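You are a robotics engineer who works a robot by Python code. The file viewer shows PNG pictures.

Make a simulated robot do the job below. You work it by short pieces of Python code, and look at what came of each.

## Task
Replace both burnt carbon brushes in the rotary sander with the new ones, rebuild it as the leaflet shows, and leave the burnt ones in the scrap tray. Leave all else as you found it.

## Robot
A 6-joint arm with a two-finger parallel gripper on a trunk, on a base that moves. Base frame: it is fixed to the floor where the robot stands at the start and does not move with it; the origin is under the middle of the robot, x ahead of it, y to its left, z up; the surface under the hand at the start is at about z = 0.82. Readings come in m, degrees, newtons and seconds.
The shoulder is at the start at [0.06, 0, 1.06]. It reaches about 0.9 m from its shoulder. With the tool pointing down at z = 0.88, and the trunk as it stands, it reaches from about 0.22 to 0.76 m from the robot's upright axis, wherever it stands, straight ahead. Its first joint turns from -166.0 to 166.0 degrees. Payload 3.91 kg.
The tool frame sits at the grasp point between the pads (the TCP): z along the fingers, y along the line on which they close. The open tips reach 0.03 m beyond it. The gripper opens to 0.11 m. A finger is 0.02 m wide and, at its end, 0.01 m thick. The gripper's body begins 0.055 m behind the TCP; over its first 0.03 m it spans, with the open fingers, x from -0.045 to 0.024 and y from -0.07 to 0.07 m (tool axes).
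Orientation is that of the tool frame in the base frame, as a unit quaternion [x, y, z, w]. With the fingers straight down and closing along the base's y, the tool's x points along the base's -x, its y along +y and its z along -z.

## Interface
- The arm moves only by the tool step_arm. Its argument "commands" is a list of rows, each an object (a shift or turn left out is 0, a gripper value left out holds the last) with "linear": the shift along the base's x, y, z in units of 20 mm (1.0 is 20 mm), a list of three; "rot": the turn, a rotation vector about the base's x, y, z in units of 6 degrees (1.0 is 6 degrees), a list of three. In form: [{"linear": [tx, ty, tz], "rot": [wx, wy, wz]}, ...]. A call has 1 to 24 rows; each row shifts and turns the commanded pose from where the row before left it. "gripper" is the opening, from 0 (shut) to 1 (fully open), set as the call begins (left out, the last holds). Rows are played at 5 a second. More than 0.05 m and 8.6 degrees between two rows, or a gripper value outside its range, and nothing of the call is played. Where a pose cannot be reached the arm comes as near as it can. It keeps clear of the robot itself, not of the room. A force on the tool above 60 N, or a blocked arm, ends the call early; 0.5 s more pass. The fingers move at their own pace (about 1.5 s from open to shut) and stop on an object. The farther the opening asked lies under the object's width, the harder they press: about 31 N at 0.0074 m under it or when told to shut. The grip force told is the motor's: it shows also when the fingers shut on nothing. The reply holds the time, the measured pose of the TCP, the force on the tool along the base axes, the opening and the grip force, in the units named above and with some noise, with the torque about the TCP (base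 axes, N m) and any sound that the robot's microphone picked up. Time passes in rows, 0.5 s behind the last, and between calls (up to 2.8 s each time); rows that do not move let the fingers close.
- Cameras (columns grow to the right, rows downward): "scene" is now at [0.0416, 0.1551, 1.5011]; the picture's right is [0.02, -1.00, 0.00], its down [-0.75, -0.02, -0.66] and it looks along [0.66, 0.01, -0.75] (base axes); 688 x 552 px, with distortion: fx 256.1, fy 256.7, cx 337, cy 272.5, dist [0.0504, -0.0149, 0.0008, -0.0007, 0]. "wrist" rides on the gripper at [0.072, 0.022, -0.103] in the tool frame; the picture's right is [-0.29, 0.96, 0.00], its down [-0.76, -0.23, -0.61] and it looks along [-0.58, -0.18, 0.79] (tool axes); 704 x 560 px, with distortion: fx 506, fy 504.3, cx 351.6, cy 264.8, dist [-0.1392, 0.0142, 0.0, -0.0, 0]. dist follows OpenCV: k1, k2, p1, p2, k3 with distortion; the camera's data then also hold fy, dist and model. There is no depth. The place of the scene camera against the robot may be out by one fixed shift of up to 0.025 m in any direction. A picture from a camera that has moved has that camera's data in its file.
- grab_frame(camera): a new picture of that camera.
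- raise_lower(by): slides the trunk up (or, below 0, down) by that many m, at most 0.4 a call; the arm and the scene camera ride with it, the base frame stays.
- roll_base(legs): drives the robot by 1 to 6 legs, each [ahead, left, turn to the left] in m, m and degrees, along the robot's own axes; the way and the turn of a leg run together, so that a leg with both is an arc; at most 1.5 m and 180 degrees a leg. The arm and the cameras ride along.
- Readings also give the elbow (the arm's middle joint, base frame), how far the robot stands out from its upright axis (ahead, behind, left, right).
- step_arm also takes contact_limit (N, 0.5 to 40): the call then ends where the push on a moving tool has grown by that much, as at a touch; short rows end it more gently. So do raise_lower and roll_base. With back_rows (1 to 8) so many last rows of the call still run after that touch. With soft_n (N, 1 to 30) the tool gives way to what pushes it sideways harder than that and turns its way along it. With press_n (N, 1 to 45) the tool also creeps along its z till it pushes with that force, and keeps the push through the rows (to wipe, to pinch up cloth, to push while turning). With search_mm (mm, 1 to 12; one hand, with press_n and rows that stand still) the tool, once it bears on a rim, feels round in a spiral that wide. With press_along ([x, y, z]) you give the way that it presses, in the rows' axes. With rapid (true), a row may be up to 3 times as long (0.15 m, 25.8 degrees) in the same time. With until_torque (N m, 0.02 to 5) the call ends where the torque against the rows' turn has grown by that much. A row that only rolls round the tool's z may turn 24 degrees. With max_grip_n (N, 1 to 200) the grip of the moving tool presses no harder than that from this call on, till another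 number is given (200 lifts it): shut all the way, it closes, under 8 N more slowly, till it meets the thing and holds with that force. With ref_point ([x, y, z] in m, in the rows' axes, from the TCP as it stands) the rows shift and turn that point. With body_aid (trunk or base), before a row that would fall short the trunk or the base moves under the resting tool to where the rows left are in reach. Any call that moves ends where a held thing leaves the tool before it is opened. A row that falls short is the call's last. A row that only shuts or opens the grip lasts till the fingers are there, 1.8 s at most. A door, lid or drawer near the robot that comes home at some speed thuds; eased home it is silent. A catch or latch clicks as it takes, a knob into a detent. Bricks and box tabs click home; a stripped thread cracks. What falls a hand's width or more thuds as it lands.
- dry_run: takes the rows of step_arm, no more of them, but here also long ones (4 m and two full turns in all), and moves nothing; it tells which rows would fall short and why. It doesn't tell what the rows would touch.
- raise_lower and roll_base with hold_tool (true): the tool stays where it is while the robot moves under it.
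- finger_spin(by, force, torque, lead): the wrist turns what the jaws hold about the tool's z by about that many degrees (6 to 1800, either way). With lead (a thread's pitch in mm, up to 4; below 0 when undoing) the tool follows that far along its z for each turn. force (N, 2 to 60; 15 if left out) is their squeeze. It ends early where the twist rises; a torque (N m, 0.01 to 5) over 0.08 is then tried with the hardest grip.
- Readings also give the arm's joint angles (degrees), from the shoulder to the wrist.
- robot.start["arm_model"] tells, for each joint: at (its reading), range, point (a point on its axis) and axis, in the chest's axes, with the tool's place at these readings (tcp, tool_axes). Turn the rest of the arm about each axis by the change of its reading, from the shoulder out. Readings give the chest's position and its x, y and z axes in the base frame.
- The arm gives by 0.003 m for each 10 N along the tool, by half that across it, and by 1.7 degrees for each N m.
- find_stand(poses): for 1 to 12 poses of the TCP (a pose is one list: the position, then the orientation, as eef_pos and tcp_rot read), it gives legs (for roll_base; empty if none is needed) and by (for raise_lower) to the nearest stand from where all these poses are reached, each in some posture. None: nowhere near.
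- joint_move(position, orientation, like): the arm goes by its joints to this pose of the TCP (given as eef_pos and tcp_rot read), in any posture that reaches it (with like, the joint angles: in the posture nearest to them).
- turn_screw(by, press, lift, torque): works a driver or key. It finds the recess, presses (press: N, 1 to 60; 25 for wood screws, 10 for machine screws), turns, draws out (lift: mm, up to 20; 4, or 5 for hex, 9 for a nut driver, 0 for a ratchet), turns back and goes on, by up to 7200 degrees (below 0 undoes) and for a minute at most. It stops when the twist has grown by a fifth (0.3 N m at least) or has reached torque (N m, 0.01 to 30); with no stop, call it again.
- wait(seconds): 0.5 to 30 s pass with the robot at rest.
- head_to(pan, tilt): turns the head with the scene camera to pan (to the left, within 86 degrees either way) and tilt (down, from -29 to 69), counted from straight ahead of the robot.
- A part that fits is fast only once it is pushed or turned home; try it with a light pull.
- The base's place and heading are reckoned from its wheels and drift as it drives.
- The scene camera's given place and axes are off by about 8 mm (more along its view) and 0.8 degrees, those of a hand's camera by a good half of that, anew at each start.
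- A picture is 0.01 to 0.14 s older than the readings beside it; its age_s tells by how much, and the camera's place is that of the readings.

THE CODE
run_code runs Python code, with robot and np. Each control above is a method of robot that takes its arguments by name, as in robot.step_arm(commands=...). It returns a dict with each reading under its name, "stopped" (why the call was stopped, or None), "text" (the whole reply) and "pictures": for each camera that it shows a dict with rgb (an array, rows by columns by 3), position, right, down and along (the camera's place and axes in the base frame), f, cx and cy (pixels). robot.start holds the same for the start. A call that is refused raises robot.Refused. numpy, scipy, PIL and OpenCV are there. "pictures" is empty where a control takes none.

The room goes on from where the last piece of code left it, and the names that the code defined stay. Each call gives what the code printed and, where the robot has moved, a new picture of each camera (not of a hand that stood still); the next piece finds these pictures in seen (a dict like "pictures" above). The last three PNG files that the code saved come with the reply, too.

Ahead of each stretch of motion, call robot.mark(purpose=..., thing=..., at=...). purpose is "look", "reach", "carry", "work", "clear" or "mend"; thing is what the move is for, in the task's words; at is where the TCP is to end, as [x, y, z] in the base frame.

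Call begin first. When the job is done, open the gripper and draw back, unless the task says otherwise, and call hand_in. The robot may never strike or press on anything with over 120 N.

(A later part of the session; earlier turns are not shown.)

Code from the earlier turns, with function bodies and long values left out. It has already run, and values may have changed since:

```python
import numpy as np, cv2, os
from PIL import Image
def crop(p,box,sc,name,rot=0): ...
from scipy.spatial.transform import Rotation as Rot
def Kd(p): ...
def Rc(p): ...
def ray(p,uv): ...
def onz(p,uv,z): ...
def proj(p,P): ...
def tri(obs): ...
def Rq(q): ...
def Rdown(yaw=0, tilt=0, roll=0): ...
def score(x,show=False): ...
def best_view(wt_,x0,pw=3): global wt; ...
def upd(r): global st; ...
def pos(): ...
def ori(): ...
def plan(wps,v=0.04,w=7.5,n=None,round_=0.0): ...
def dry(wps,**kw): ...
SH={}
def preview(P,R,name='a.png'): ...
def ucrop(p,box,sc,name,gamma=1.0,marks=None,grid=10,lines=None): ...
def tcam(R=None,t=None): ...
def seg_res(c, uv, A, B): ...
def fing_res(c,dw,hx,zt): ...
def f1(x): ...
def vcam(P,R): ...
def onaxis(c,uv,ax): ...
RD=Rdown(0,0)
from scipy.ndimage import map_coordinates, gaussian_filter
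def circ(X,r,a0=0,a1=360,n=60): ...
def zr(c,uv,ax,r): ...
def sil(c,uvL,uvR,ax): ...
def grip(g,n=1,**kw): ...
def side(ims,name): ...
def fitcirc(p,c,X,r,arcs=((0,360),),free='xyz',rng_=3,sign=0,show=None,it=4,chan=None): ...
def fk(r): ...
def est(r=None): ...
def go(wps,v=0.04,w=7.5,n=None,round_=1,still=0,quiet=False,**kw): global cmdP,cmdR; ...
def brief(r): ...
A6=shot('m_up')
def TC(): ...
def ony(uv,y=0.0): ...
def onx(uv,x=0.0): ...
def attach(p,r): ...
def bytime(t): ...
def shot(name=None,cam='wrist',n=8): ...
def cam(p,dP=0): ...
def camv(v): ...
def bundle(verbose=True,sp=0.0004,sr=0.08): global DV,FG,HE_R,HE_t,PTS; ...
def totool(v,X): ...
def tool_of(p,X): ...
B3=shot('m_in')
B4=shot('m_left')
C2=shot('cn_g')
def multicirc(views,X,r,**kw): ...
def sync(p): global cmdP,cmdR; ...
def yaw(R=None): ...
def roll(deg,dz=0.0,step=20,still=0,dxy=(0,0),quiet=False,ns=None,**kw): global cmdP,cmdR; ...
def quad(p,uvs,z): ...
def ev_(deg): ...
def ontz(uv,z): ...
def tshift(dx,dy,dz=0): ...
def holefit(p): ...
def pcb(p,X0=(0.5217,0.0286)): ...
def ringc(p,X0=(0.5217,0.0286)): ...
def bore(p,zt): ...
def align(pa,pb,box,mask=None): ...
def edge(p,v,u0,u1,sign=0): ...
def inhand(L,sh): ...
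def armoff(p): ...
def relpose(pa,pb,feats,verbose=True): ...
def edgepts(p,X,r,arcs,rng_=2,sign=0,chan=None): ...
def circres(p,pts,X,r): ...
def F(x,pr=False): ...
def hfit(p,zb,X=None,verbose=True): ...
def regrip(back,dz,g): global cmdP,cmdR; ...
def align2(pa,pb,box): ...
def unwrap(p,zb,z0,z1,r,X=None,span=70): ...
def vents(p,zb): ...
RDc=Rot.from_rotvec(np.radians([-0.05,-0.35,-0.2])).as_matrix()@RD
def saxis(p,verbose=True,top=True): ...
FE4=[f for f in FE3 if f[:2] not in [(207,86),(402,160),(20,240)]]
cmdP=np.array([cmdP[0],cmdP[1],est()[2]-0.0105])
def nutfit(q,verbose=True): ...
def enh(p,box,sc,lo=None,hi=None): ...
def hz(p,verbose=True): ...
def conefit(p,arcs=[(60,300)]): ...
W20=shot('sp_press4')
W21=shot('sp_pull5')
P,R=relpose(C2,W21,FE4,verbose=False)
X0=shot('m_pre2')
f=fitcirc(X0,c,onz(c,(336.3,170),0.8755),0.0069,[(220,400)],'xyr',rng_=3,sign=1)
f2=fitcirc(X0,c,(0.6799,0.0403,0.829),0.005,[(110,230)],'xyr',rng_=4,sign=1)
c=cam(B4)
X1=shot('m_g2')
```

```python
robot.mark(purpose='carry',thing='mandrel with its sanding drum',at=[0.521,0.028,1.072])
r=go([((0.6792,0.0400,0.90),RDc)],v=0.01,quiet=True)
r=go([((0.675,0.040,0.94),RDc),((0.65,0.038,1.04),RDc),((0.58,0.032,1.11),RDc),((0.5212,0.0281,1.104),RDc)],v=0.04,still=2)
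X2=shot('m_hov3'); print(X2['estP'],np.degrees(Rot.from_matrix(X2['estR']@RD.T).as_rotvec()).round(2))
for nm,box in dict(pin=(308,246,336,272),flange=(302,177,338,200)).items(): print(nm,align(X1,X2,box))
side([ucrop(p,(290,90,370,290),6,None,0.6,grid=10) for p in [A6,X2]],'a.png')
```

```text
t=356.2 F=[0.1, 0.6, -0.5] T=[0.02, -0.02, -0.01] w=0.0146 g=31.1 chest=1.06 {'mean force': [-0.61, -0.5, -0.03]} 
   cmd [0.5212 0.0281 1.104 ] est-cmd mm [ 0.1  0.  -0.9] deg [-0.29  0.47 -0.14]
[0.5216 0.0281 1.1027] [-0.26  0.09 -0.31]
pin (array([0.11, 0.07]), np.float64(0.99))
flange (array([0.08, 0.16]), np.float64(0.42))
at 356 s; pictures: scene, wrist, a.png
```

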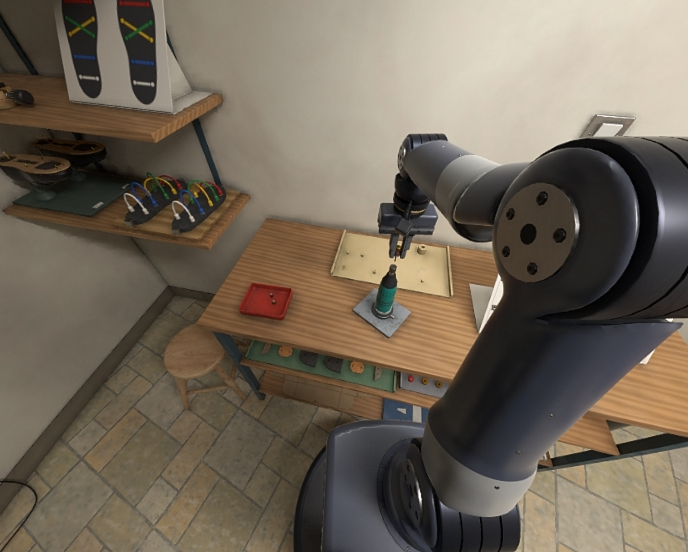

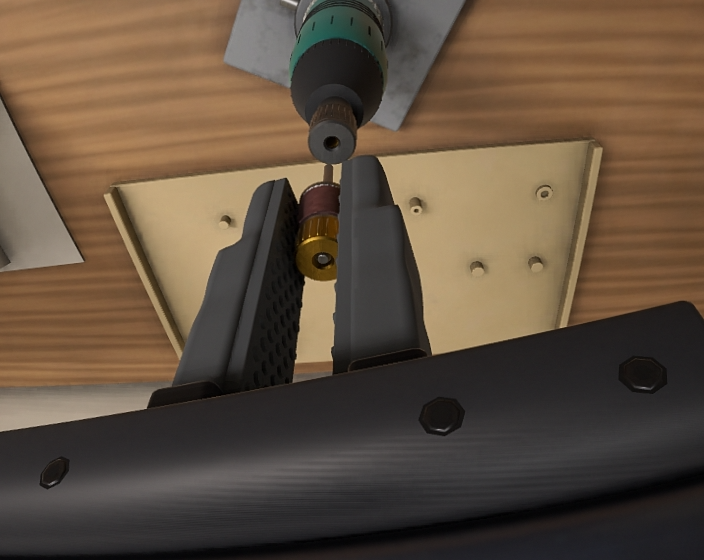

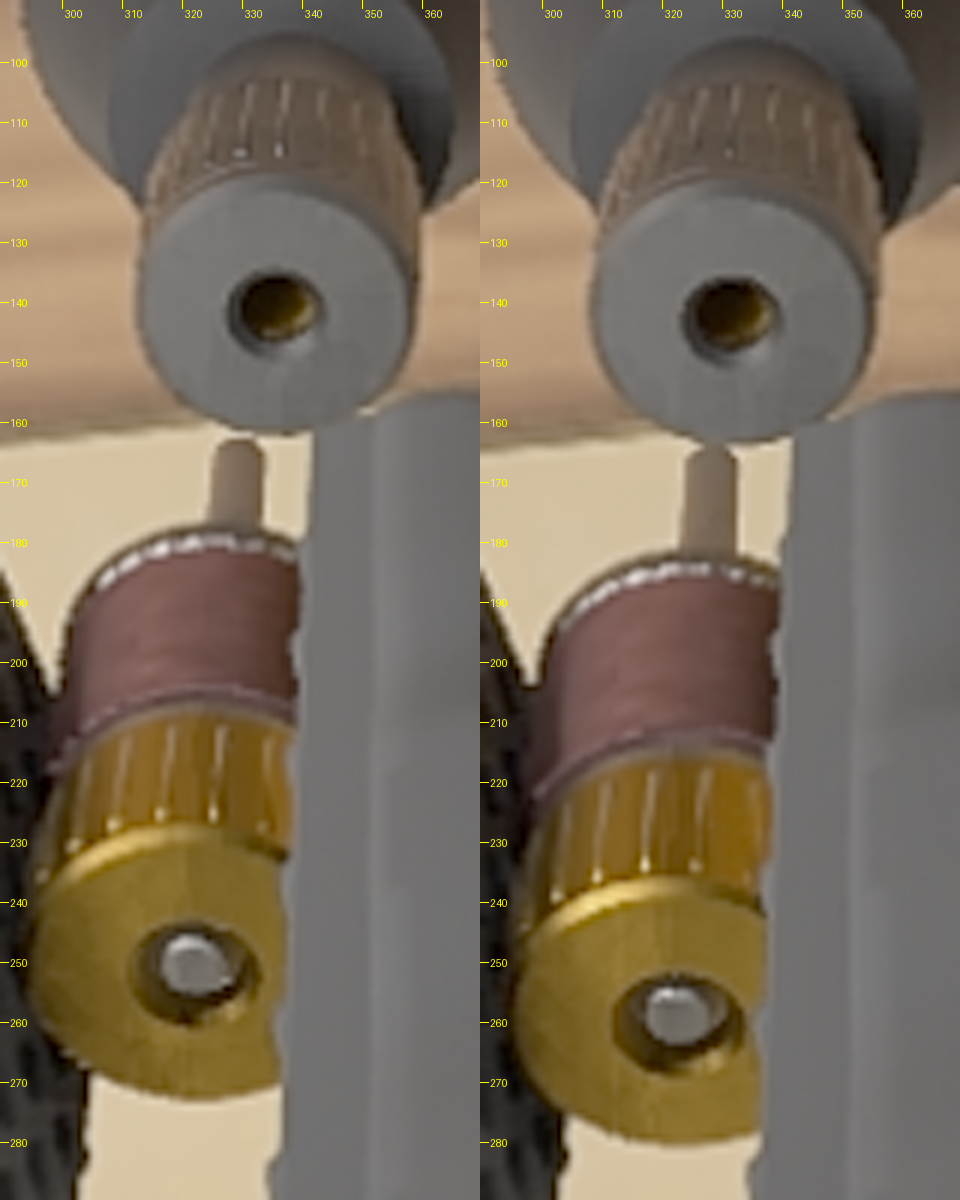

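```python
def mtip(p,L=0.0475):
    c=cam(p); a=[]
    for v in (170,174,178):
        l,r_=edge(p,v,319,327),edge(p,v,329,336); a.append((v,l,r_))
    a=np.array(a); u=np.polyval(np.polyfit(a[:,0],a[:,1:].mean(1),1),167.3)
    print('shank edges',a.round(1).tolist())
    X=onz(c,(u,167.3),p['estP'][2]-L); return X
T2=mtip(X2); TT=tool_of(X2,T2); print('tip',T2.round(4),(TT*1e3).round(2))
c=cam(X2); top=onz(c,(321.7,258.6),X2['estP'][2]-0.0035); print('top',(tool_of(X2,top)*1e3).round(2))
h=fitcirc(X2,c,onz(c,(331.3,143),1.0365),0.0029,[(0,360)],'xyr',rng_=2,sign=1); print('hole',h)
t,j=conefit(X2,[(90,250)]); print('hole-cone',(h[0][:2]-t)*1e3,'tip-hole',(T2[:2]-h[0][:2])*1e3)
g=SH['g1c']; tg,jg=conefit(g,[(100,240)]); print('g1c tip-cone',((g['estP']+g['estR']@TT)[:2]-tg)*1e3, 'nut near edge',(fitcirc(g,cam(g),np.r_[tg,1.0365],0.007,[(115,200)],'xy',rng_=4)[0][:2]-tg)*1e3)
```

```text
shank edges [[170.0, 323.6, 332.5], [174.0, 323.4, 332.5], [178.0, 322.8, 332.5]]
tip [0.5205 0.0284 1.0552] [ 1.01  0.59 47.5 ]
top [-1.48 -0.02  3.5 ]
hole (array([0.521 , 0.0286, 1.0365, 0.0029]), 0.09530190889181903, 75)
hole-cone [-0.3223  0.5313] tip-hole [-0.4125 -0.1709]
g1c tip-cone [-1.6072 -0.0192] nut near edge [-0.4419 -0.3039]
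at 356 s; pictures: none, as the robot has not moved
```

```python
def vedge(p,u,v0,v1,chan):
    a=gaussian_filter(p['f32'],(0.5,1.5,0)); s_=np.arange(v0,v1,0.05)
    f=lambda v:np.stack([map_coordinates(a[...,ch],[v,np.full_like(v,u)],order=3) for ch in range(3)],-1)
    g=(f(s_+.5)-f(s_-.5))@np.array(chan,float); return round(s_[g.argmax()],2)
for nm,p in [('g1',SH['g1']),('g1c',SH['g1c']),('X1',X1),('X2',X2),('g1p',SH['g1p']),('A6',A6)]:
    o=-8 if nm in('g1p','A6') else 0
    c=cam(p); P=p['estP']; zt=P[2]-0.0025+o*0.0004
    f=fitcirc(p,c,onz(c,(321,259+o),zt),0.0072,[(215,345)],'xyr',rng_=3,chan=[0,0,1])
    h=fitcirc(p,c,onz(c,(321,259.5+o),zt),0.0026,[(0,360)],'xyr',rng_=2,sign=1)
    print(nm,'nut',(tool_of(p,f[0])*1e3).round(2),round(f[0][3]*1e3,2),'hole',(tool_of(p,h[0])*1e3).round(2),round(h[0][3]*1e3,2),'| nut near',vedge(p,320,232+o,240+o,[1,1,0]),'far',vedge(p,321,275+o,284+o,[0,0,1]),'nut foot',vedge(p,322,211+o,220+o,[1,0,-1]),'sleeve foot',vedge(p,324,183+o*.55,190+o*.55,[1,-1.5,0]))
side([enh(p,(296,160,346,230),10) for p in [SH['g1c'],X2,A6]],'a.png')
```

```text
g1 nut [-0.13  0.33  2.5 ] 7.3 hole [-0.68  0.03  2.5 ] 2.77 | nut near 233.2 far 279.4 nut foot 213.8 sleeve foot 184.25
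g1c nut [-0.63  0.99  2.5 ] 7.7 hole [-1.29 -0.05  2.5 ] 2.8 | nut near 235.25 far 281.3 nut foot 215.75 sleeve foot 186.05
X1 nut [-0.74  0.24  2.5 ] 6.98 hole [-1.36  0.26  2.5 ] 2.73 | nut near 235.65 far 280.4 nut foot 215.4 sleeve foot 185.2
X2 nut [-0.72  0.49  2.5 ] 7.15 hole [-1.42  0.3   2.5 ] 2.74 | nut near 235.75 far 280.55 nut foot 215.85 sleeve foot 185.25
g1p nut [-0.46  1.27  5.7 ] 7.92 hole [-1.12  0.03  5.7 ] 2.8 | nut near 227.0 far 273.15 nut foot 208.4 sleeve foot 180.65
A6 nut [-0.22  0.27  5.7 ] 7.66 hole [-1.13  0.03  5.7 ] 2.79 | nut near 227.0 far 273.25 nut foot 208.4 sleeve foot 180.65
at 356 s; pictures: a.png
```

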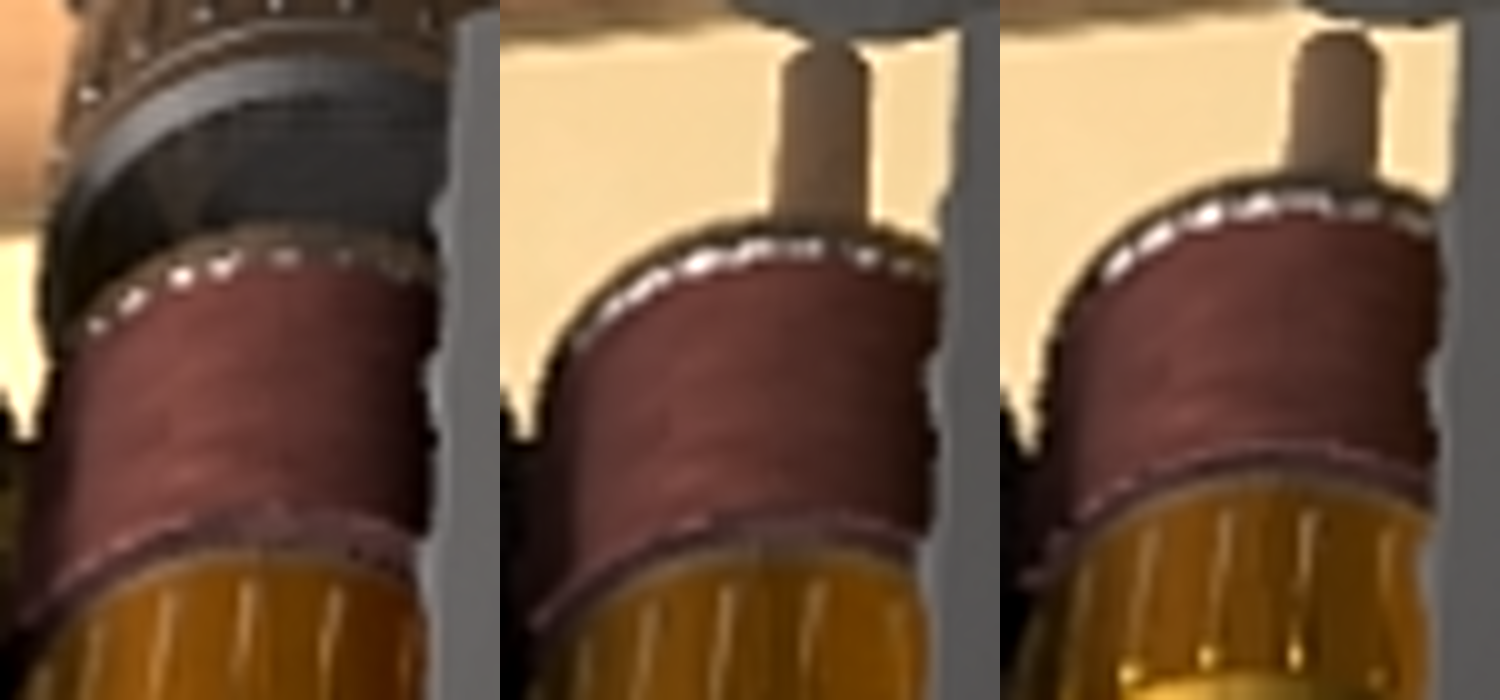

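```python
RM=Rot.from_rotvec(np.radians([0,-1.8,0])).as_matrix()@RDc
r=go([((0.5198,0.0283,1.0885),RM)],n=4,still=2,contact_limit=3)
X3=shot('m_hov4'); print(X3['estP'],np.degrees(Rot.from_matrix(X3['estR']@RD.T).as_rotvec()).round(2))
TT=np.array([0.0006,0.00045,0.0483])
T3=X3['estP']+X3['estR']@TT
c=cam(X3); t,j=conefit(X3,[(90,250)])
h=fitcirc(X3,c,np.r_[t+[-0.0003,0.0005],1.0365],0.0029,[(60,260)],'xy',rng_=3,sign=1); print('hole',h)
print('tip',T3.round(4),'hole-cone',(h[0][:2]-t)*1e3,'tip-hole',(T3[:2]-h[0][:2])*1e3)
ucrop(X3,(295,125,365,200),12,'a.png',0.6,grid=10);
```

```text
t=357.5 F=[-1.6, 0.1, 0.2] T=[-0.01, -0.05, -0.02] w=0.0146 g=31.3 chest=1.0591 {'mean force': [-0.14, -0.18, -0.14]} 
   cmd [0.5198 0.0283 1.0885] est-cmd mm [ 1.   0.5 -0.7] deg [ 0.05  0.55 -0.03]
[0.5208 0.0287 1.0878] [ 0.04 -1.63 -0.27]
hole (array([0.5213, 0.0289, 1.0365, 0.0029]), 0.18920519431250274, 49)
tip [0.5215 0.0292 1.0395] hole-cone [-0.4001  0.5066] tip-hole [0.2196 0.2417]
at 358 s; pictures: scene, wrist, a.png
```

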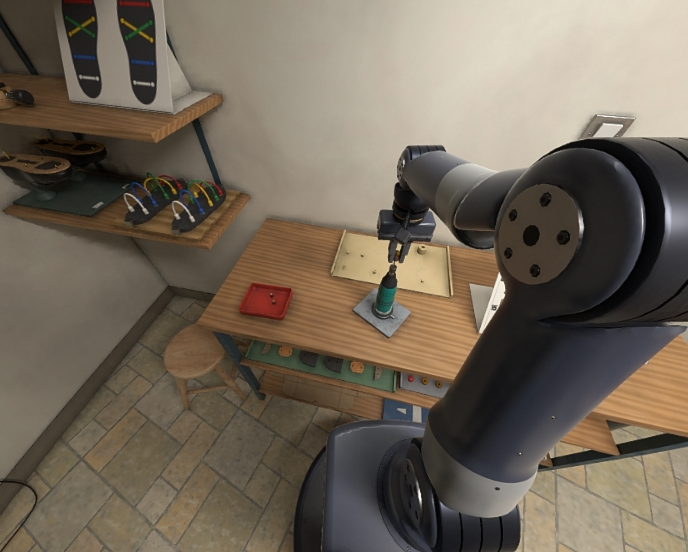

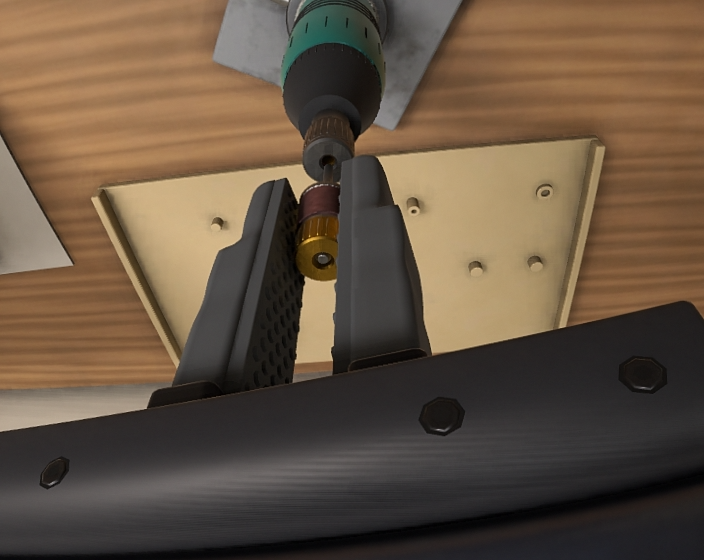

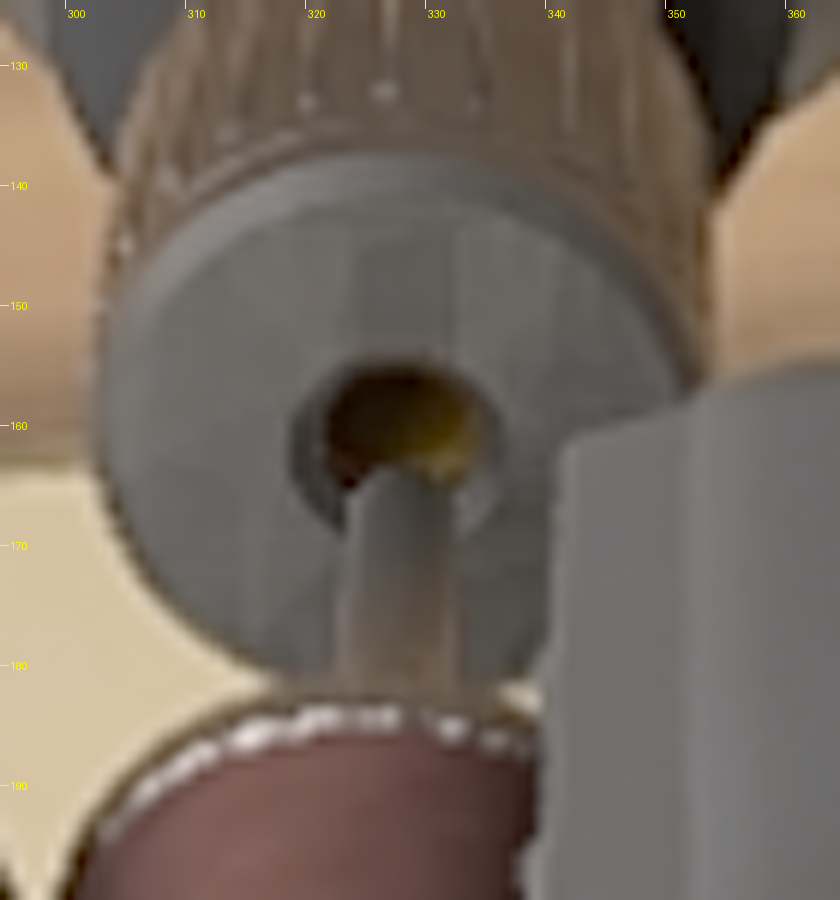

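```python
r=go([((0.5195,0.0281,1.0700),RM)],v=0.0018,round_=0,still=1,contact_limit=2.5)
X4=shot('m_in2'); print(X4['estP'],np.degrees(Rot.from_matrix(X4['estR']@RD.T).as_rotvec()).round(2))
for nm,box in dict(pin=(308,246,336,272),flange=(302,182,338,205)).items(): print(nm,align(X3,X4,box))
side([ucrop(p,(285,100,375,290),6,None,0.6,grid=10) for p in [SH['g1c'],X4]],'a.png')
```

```text
t=360.4 F=[0.5, -0.7, 1.6] T=[0.03, 0.0, 0.02] w=0.0146 g=30.8 chest=1.0591 {'heard': 'snap'} STOP: stopped in row 12: the force on the tool changed by as much as was asked; the commanded pose now lies on the row's line, as far along as the tool got
   cmd [0.5195 0.0281 1.0724] est-cmd mm [ 1.7  0.  -0. ] deg [ 0.05  0.55 -0.03]
[0.5208 0.028  1.0724] [ 0.09 -1.65 -0.31]
pin (array([-0.08, -0.05]), np.float64(0.99))
flange (array([1.  , 4.68]), np.float64(0.41))
at 360 s; pictures: scene, wrist, a.png
```

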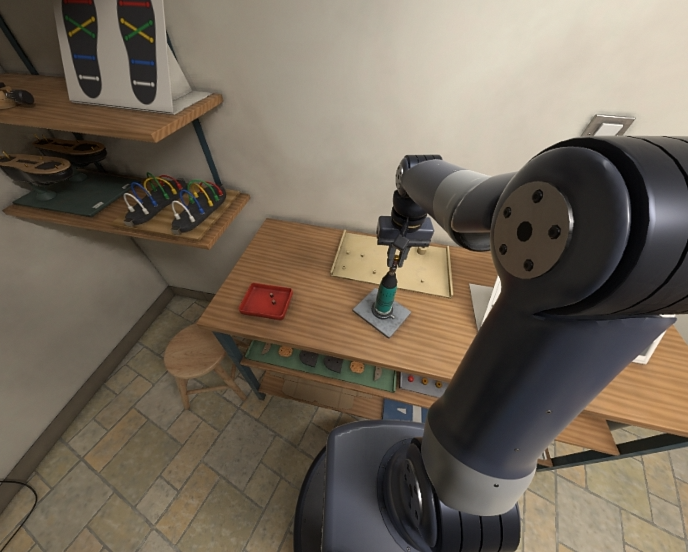

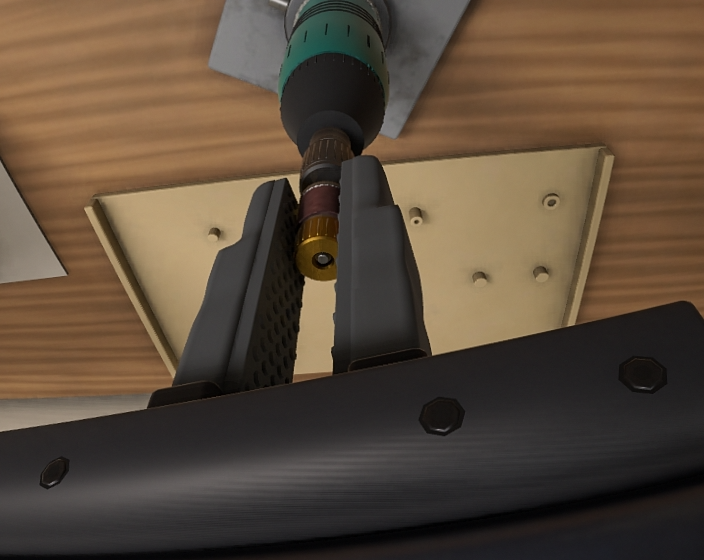

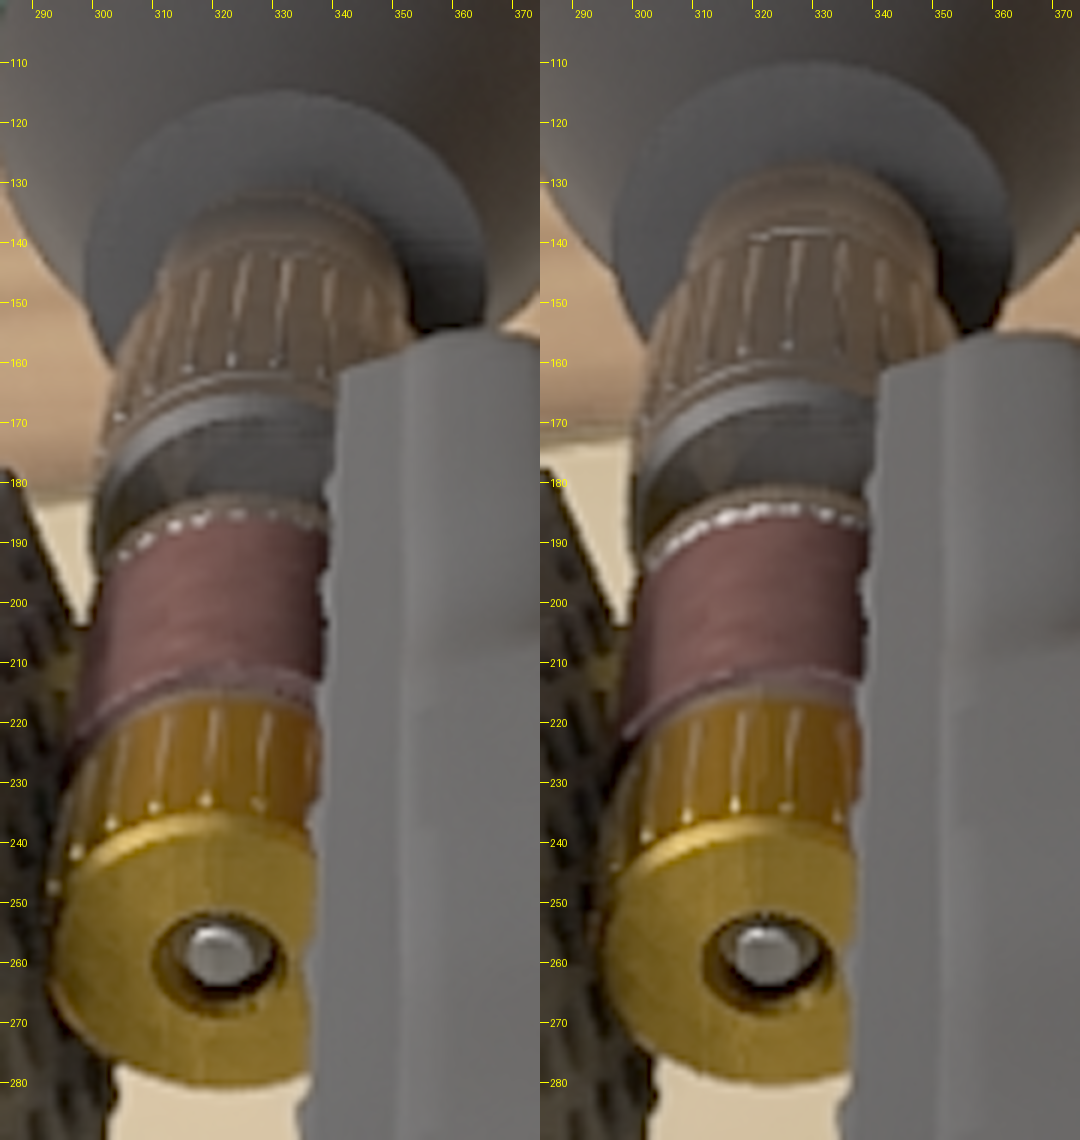

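```python
robot.mark(purpose='work',thing='mandrel and spindle: press home',at=[0.521,0.028,1.071])
r=go([(cmdP+[-0.0003,0,-0.0055],RM)],n=4,still=3)
X5=shot('m_press'); print(X5['estP'])
for nm,box in dict(pin=(308,246,336,272),sleeve=(302,195,338,225),cnut=(305,135,345,175),cone=(300,100,360,125)).items(): print(nm,align(X4,X5,box))
side([ucrop(p,(285,100,375,290),6,None,0.6,grid=10) for p in [X4,X5]],'a.png')
```

```text
t=361.8 F=[-0.1, 0.1, 11.0] T=[0.02, -0.01, 0.0] w=0.0146 g=30.8 chest=1.0592 {'mean force': [0.3, 0.01, 9.98]} 
   cmd [0.5192 0.0281 1.0669] est-cmd mm [0.5 0.9 4. ] deg [ 0.16  0.2  -0.14]
[0.5197 0.0291 1.0709]
pin (array([ 0.07, -0.  ]), np.float64(0.99))
sleeve (array([-0.02,  0.01]), np.float64(1.0))
cnut (array([0.04, 0.09]), np.float64(0.98))
cone (array([-2.08,  3.74]), np.float64(0.95))
at 362 s; pictures: scene, wrist, a.png
```

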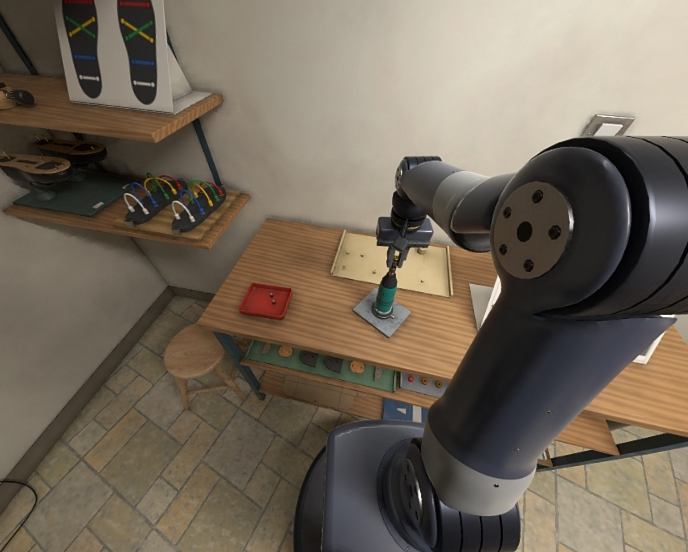

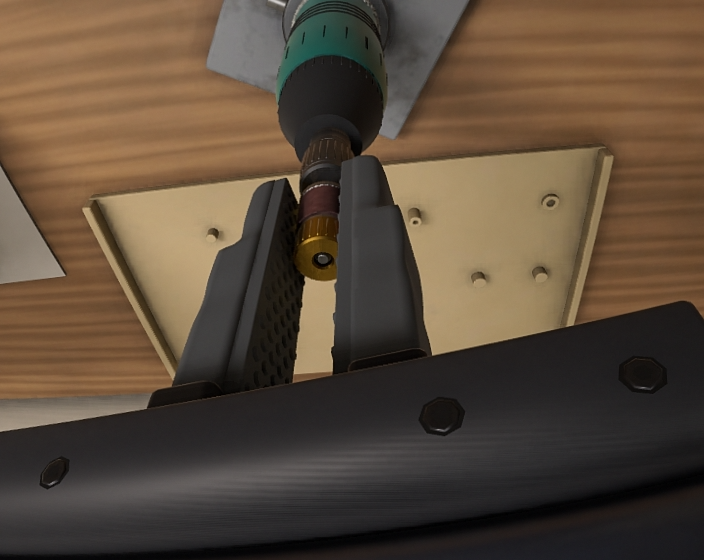

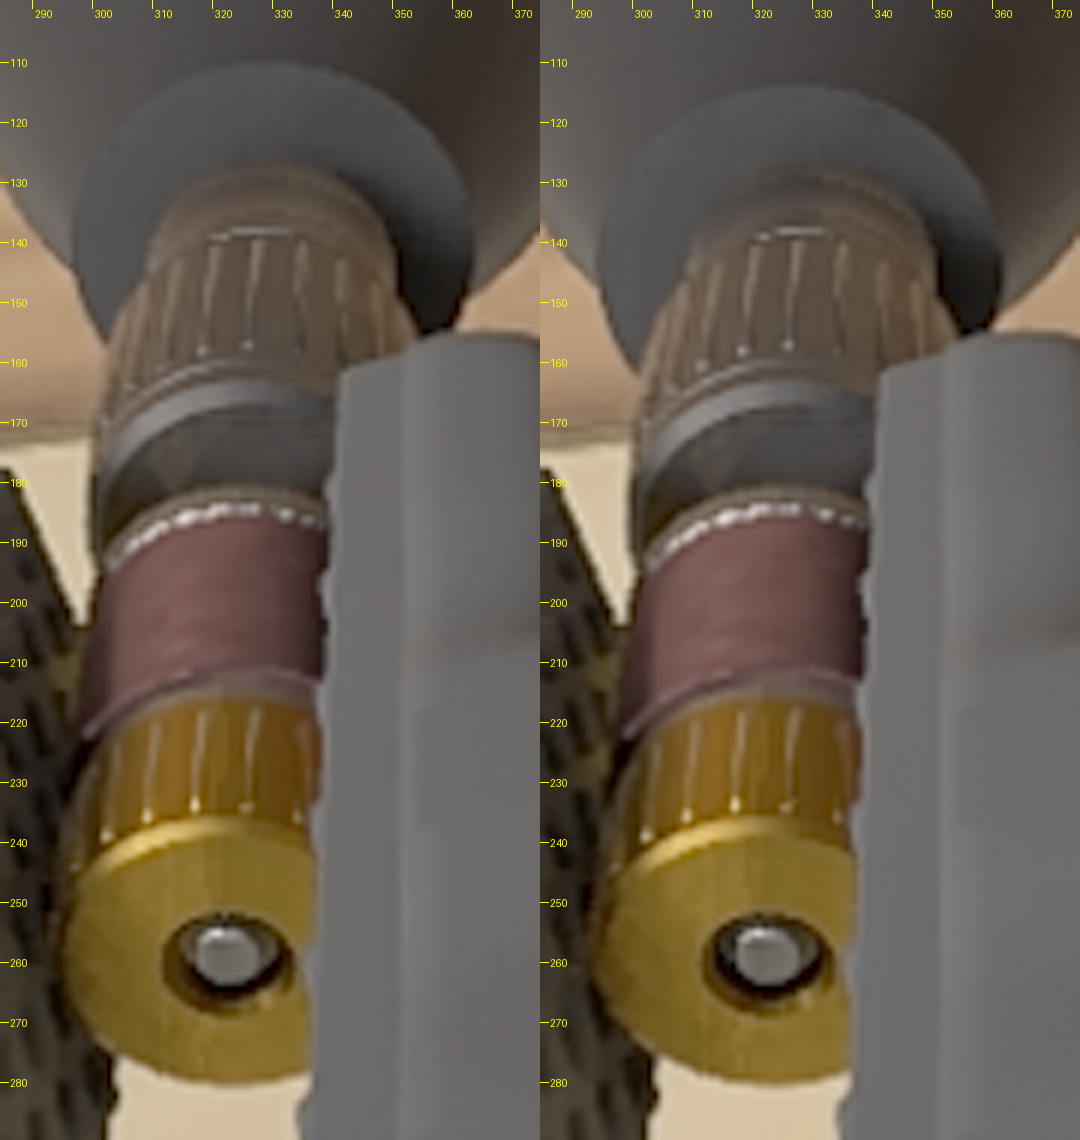

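```python
L=SH['leafA']; print('f32' in L, L['estP'] if 'estP' in L else L['measP'])
def lz(box,sc=16):
    x0,y0,x1,y1=box; a=(L['f32'] if 'f32' in L else L['rgb'].astype(np.float32))[y0:y1,x0:x1]
    a=cv2.resize(a,None,fx=sc,fy=sc,interpolation=cv2.INTER_LANCZOS4); lo,hi=np.percentile(a,0.5),np.percentile(a,99)
    return Image.fromarray((255*np.clip((a-lo)/(hi-lo),0,1)**0.8).astype(np.uint8)).rotate(180)
side([lz((358,95,402,160)),lz((263,118,307,183))],'a.png')
side([lz((455,78,499,143)),lz((176,140,220,205))],'b.png')
side([lz((240,20,300,100),12),lz((520,50,600,130),12)],'c.png')
```

```text
True [ 0.3803 -0.5294  1.0959]
at 362 s; pictures: a.png, b.png, c.png
```

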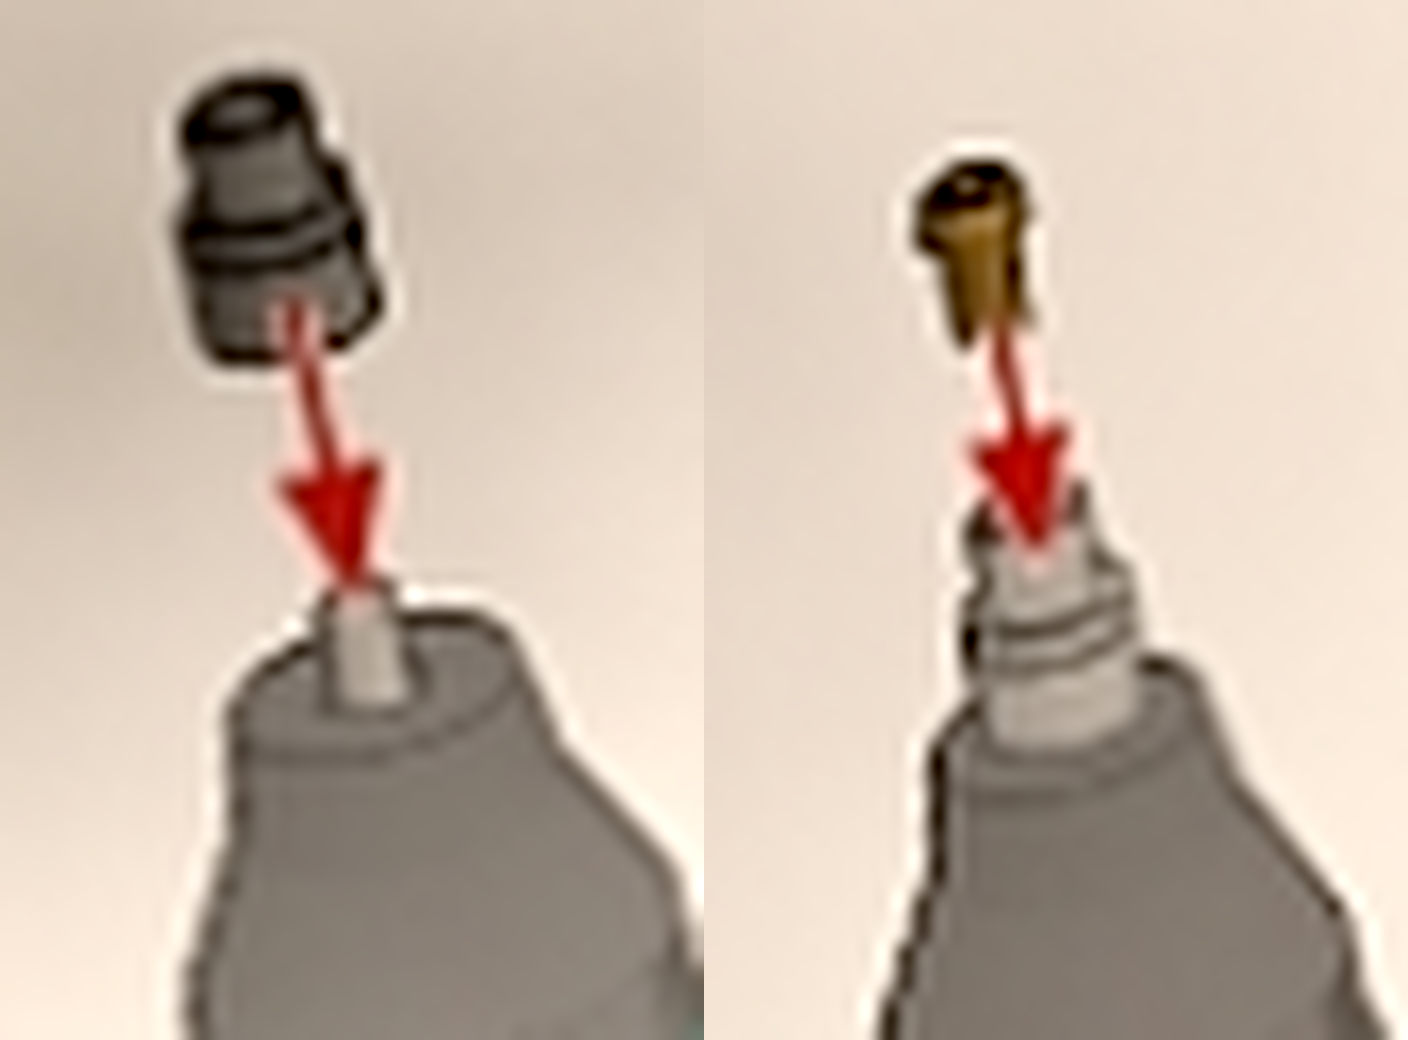

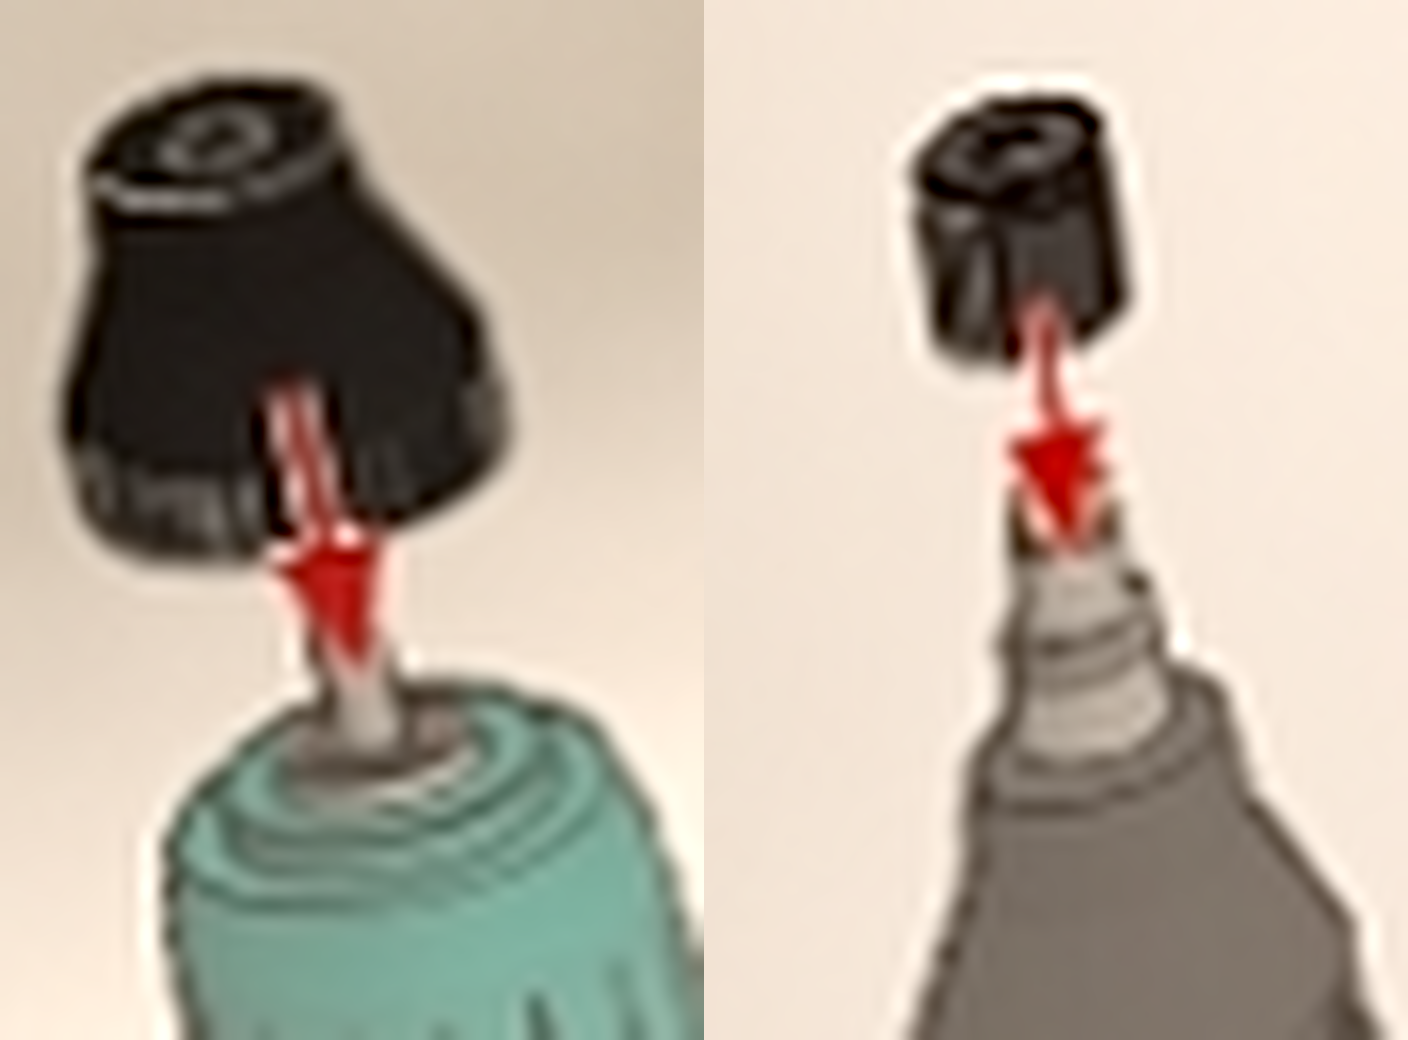

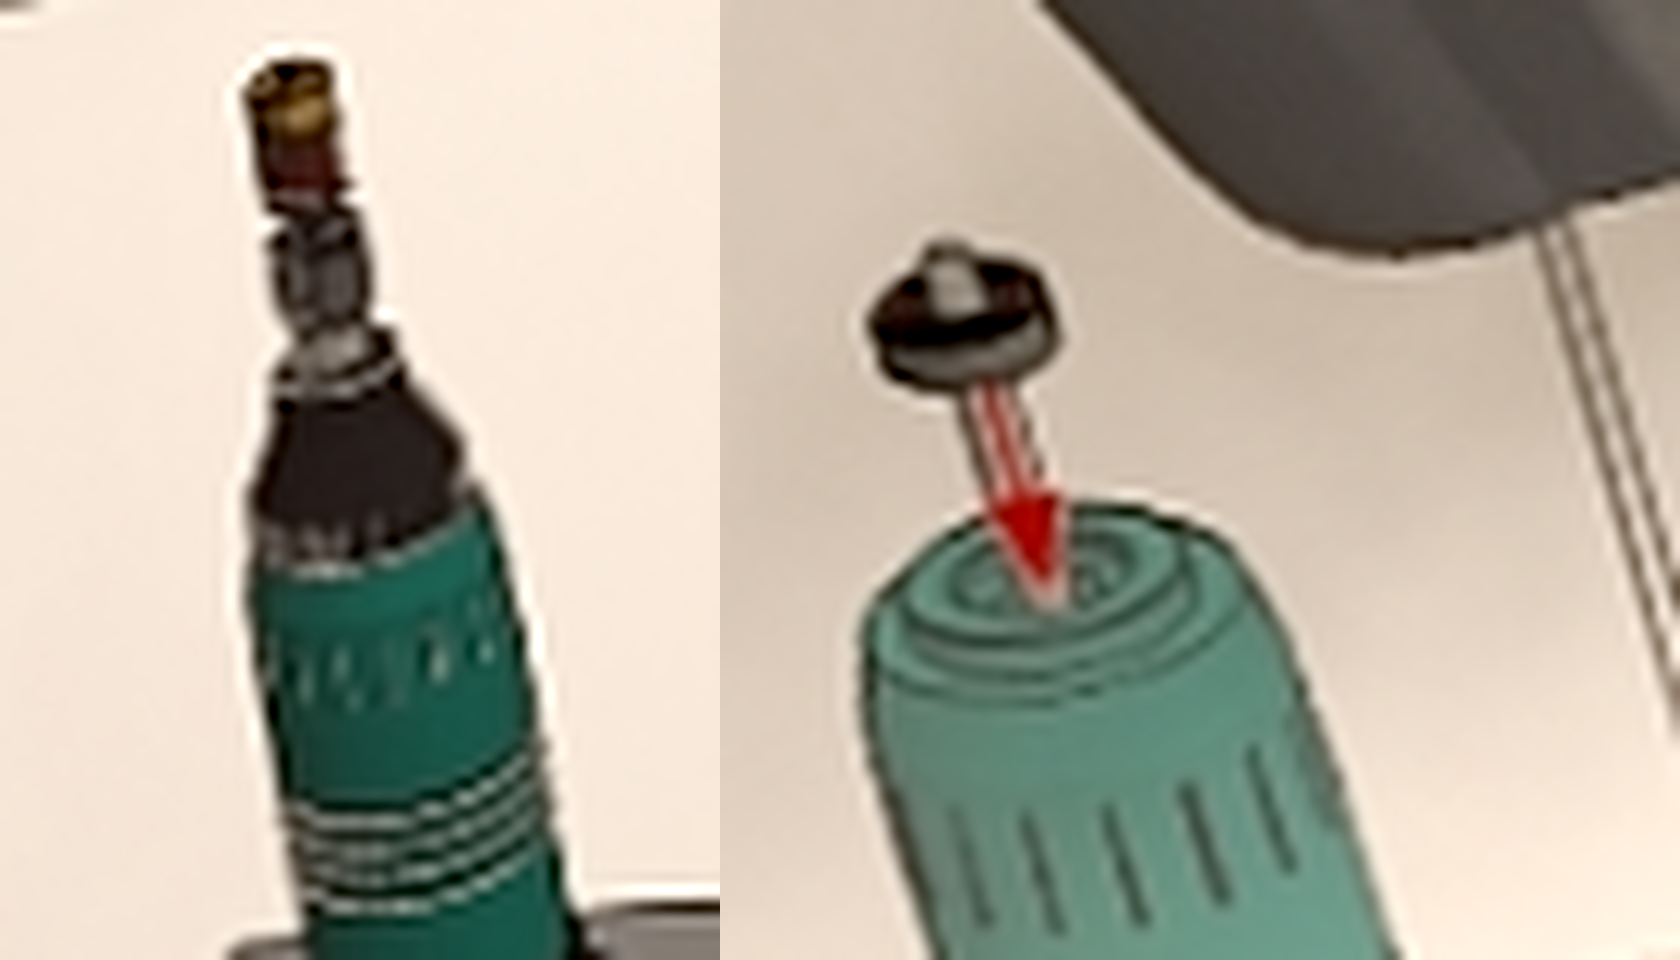

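```python
r=go([(cmdP+[0.0003,0,0.0075],RM)],n=4,still=5)
X6=shot('m_pull'); print(X6['estP'])
for nm,box in dict(pin=(308,246,336,272),sleeve=(302,195,338,225),cnut=(305,135,345,175),cone=(300,100,360,125)).items(): print(nm,align(X5,X6,box))
side([ucrop(p,(285,100,375,290),6,None,0.6,grid=10) for p in [X5,X6]],'a.png')
```

```text
t=363.7 F=[-0.1, -0.8, -0.5] T=[0.0, 0.0, -0.01] w=0.0146 g=30.7 chest=1.0591 {'mean force': [0.03, 0.13, -0.44]} 
   cmd [0.5195 0.0281 1.0744] est-cmd mm [ 1.   0.4 -0.2] deg [ 0.05  0.43 -0.03]
[0.5206 0.0289 1.0741]
pin (array([-0.06, -0.01]), np.float64(0.99))
sleeve (array([0.01, 0.02]), np.float64(1.0))
cnut (array([-0.02, -0.03]), np.float64(0.96))
cone (array([-0.13, -3.91]), np.float64(0.97))
at 364 s; pictures: scene, wrist, a.png
```

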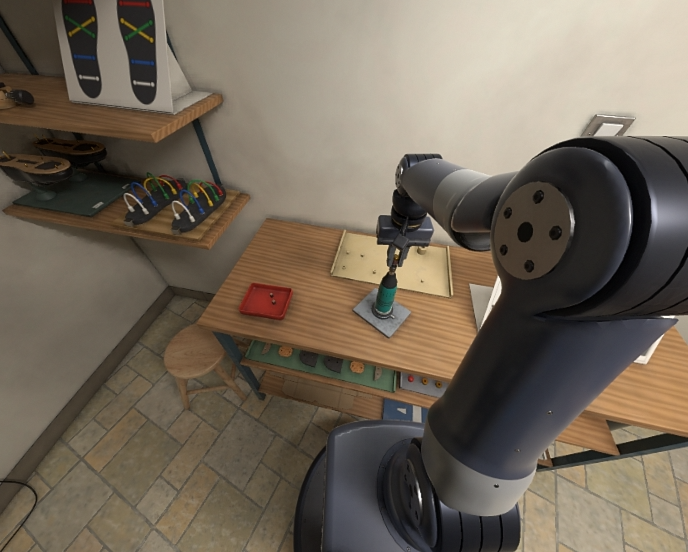

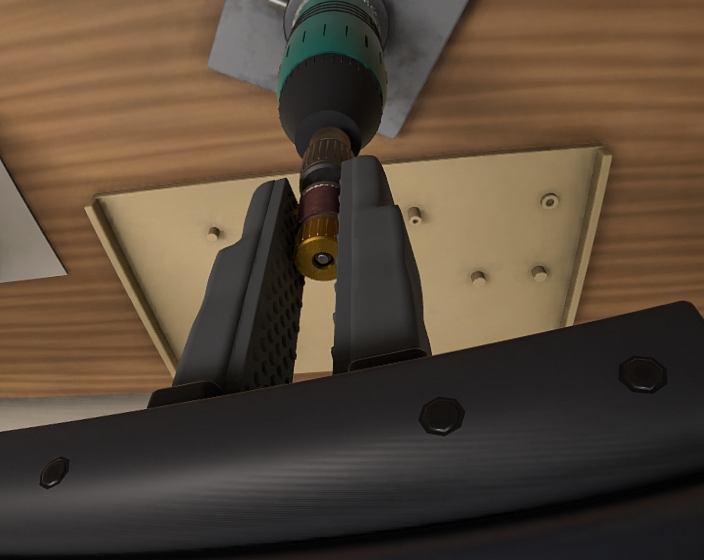

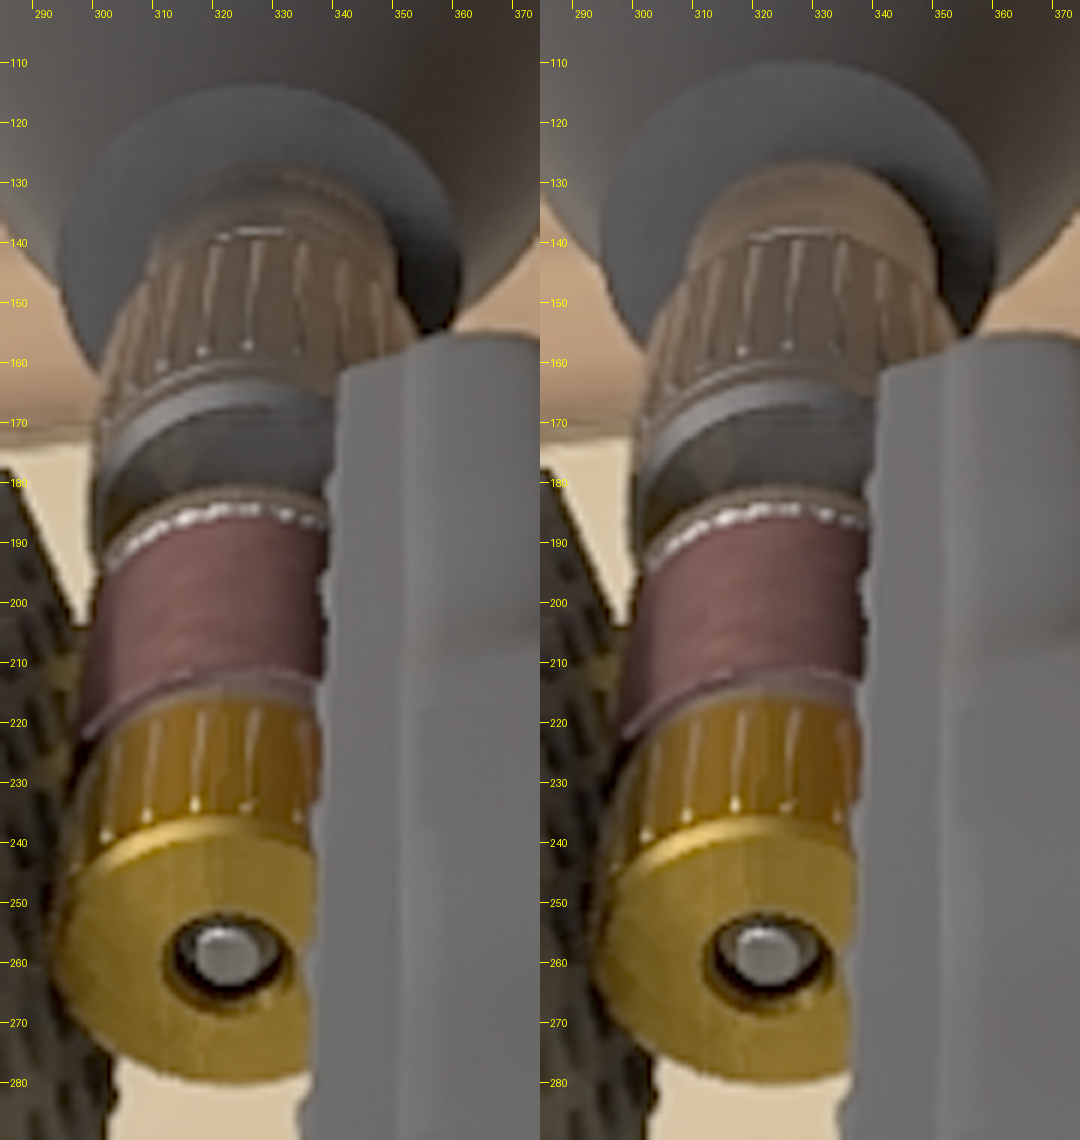

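```python
robot.mark(purpose='reach',thing='collet nut, to turn the spindle home',at=[0.5222,0.028,1.047])
r=go([((0.5197,0.0277,1.0703),RM)],n=1,still=0)
r=grip(0.23)
RD0=Rot.from_rotvec(np.radians([0.1,-0.3,0.1])).as_matrix()@RD
r=go([((0.5215,0.0279,1.0475),RD0)],v=0.009,still=1)
X7=shot('cn_re'); print(X7['estP'],np.degrees(Rot.from_matrix(X7['estR']@RD.T).as_rotvec()).round(2))
t,j=conefit(X7,[(110,230)]); print('cone in tool',(tool_of(X7,np.r_[t,1.0057])*1e3).round(2))
f=fitcirc(X7,cam(X7),np.r_[t,1.0064],0.007,[(120,240)],'xy',rng_=4); print('foot in tool',(tool_of(X7,f[0])*1e3).round(2),f[1:])
ucrop(X7,(250,100,400,400),4,'a.png',0.6,grid=20);
```

```text
t=364.3 F=[0.3, 0.6, 2.2] T=[0.02, -0.02, -0.02] w=0.0146 g=30.6 chest=1.0592  
   cmd [0.5197 0.0277 1.0703] est-cmd mm [1.4 0.5 0.3] deg [ 0.16  0.32 -0.14]
t=364.9 F=[0.4, 0.0, 0.2] T=[0.04, -0.03, -0.01] w=0.0257 g=0.0 chest=1.0591 {'mean force': [-0.38, 0.14, 0.94]} 
t=366.1 F=[0.1, -0.7, 0.7] T=[0.05, 0.06, 0.01] w=0.0257 g=0.0 chest=1.0591  
   cmd [0.5215 0.0279 1.0475] est-cmd mm [ 1.   0.7 -1. ] deg [-0.22  0.64  0.01]
[0.5222 0.0286 1.0467] [-0.08  0.28  0.19]
cone in tool [ 0.47  0.42 40.96]
foot in tool [-1.13 -0.73 40.26] (0.35325734718544743, 25)
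at 366 s; pictures: scene, wrist, a.png
```

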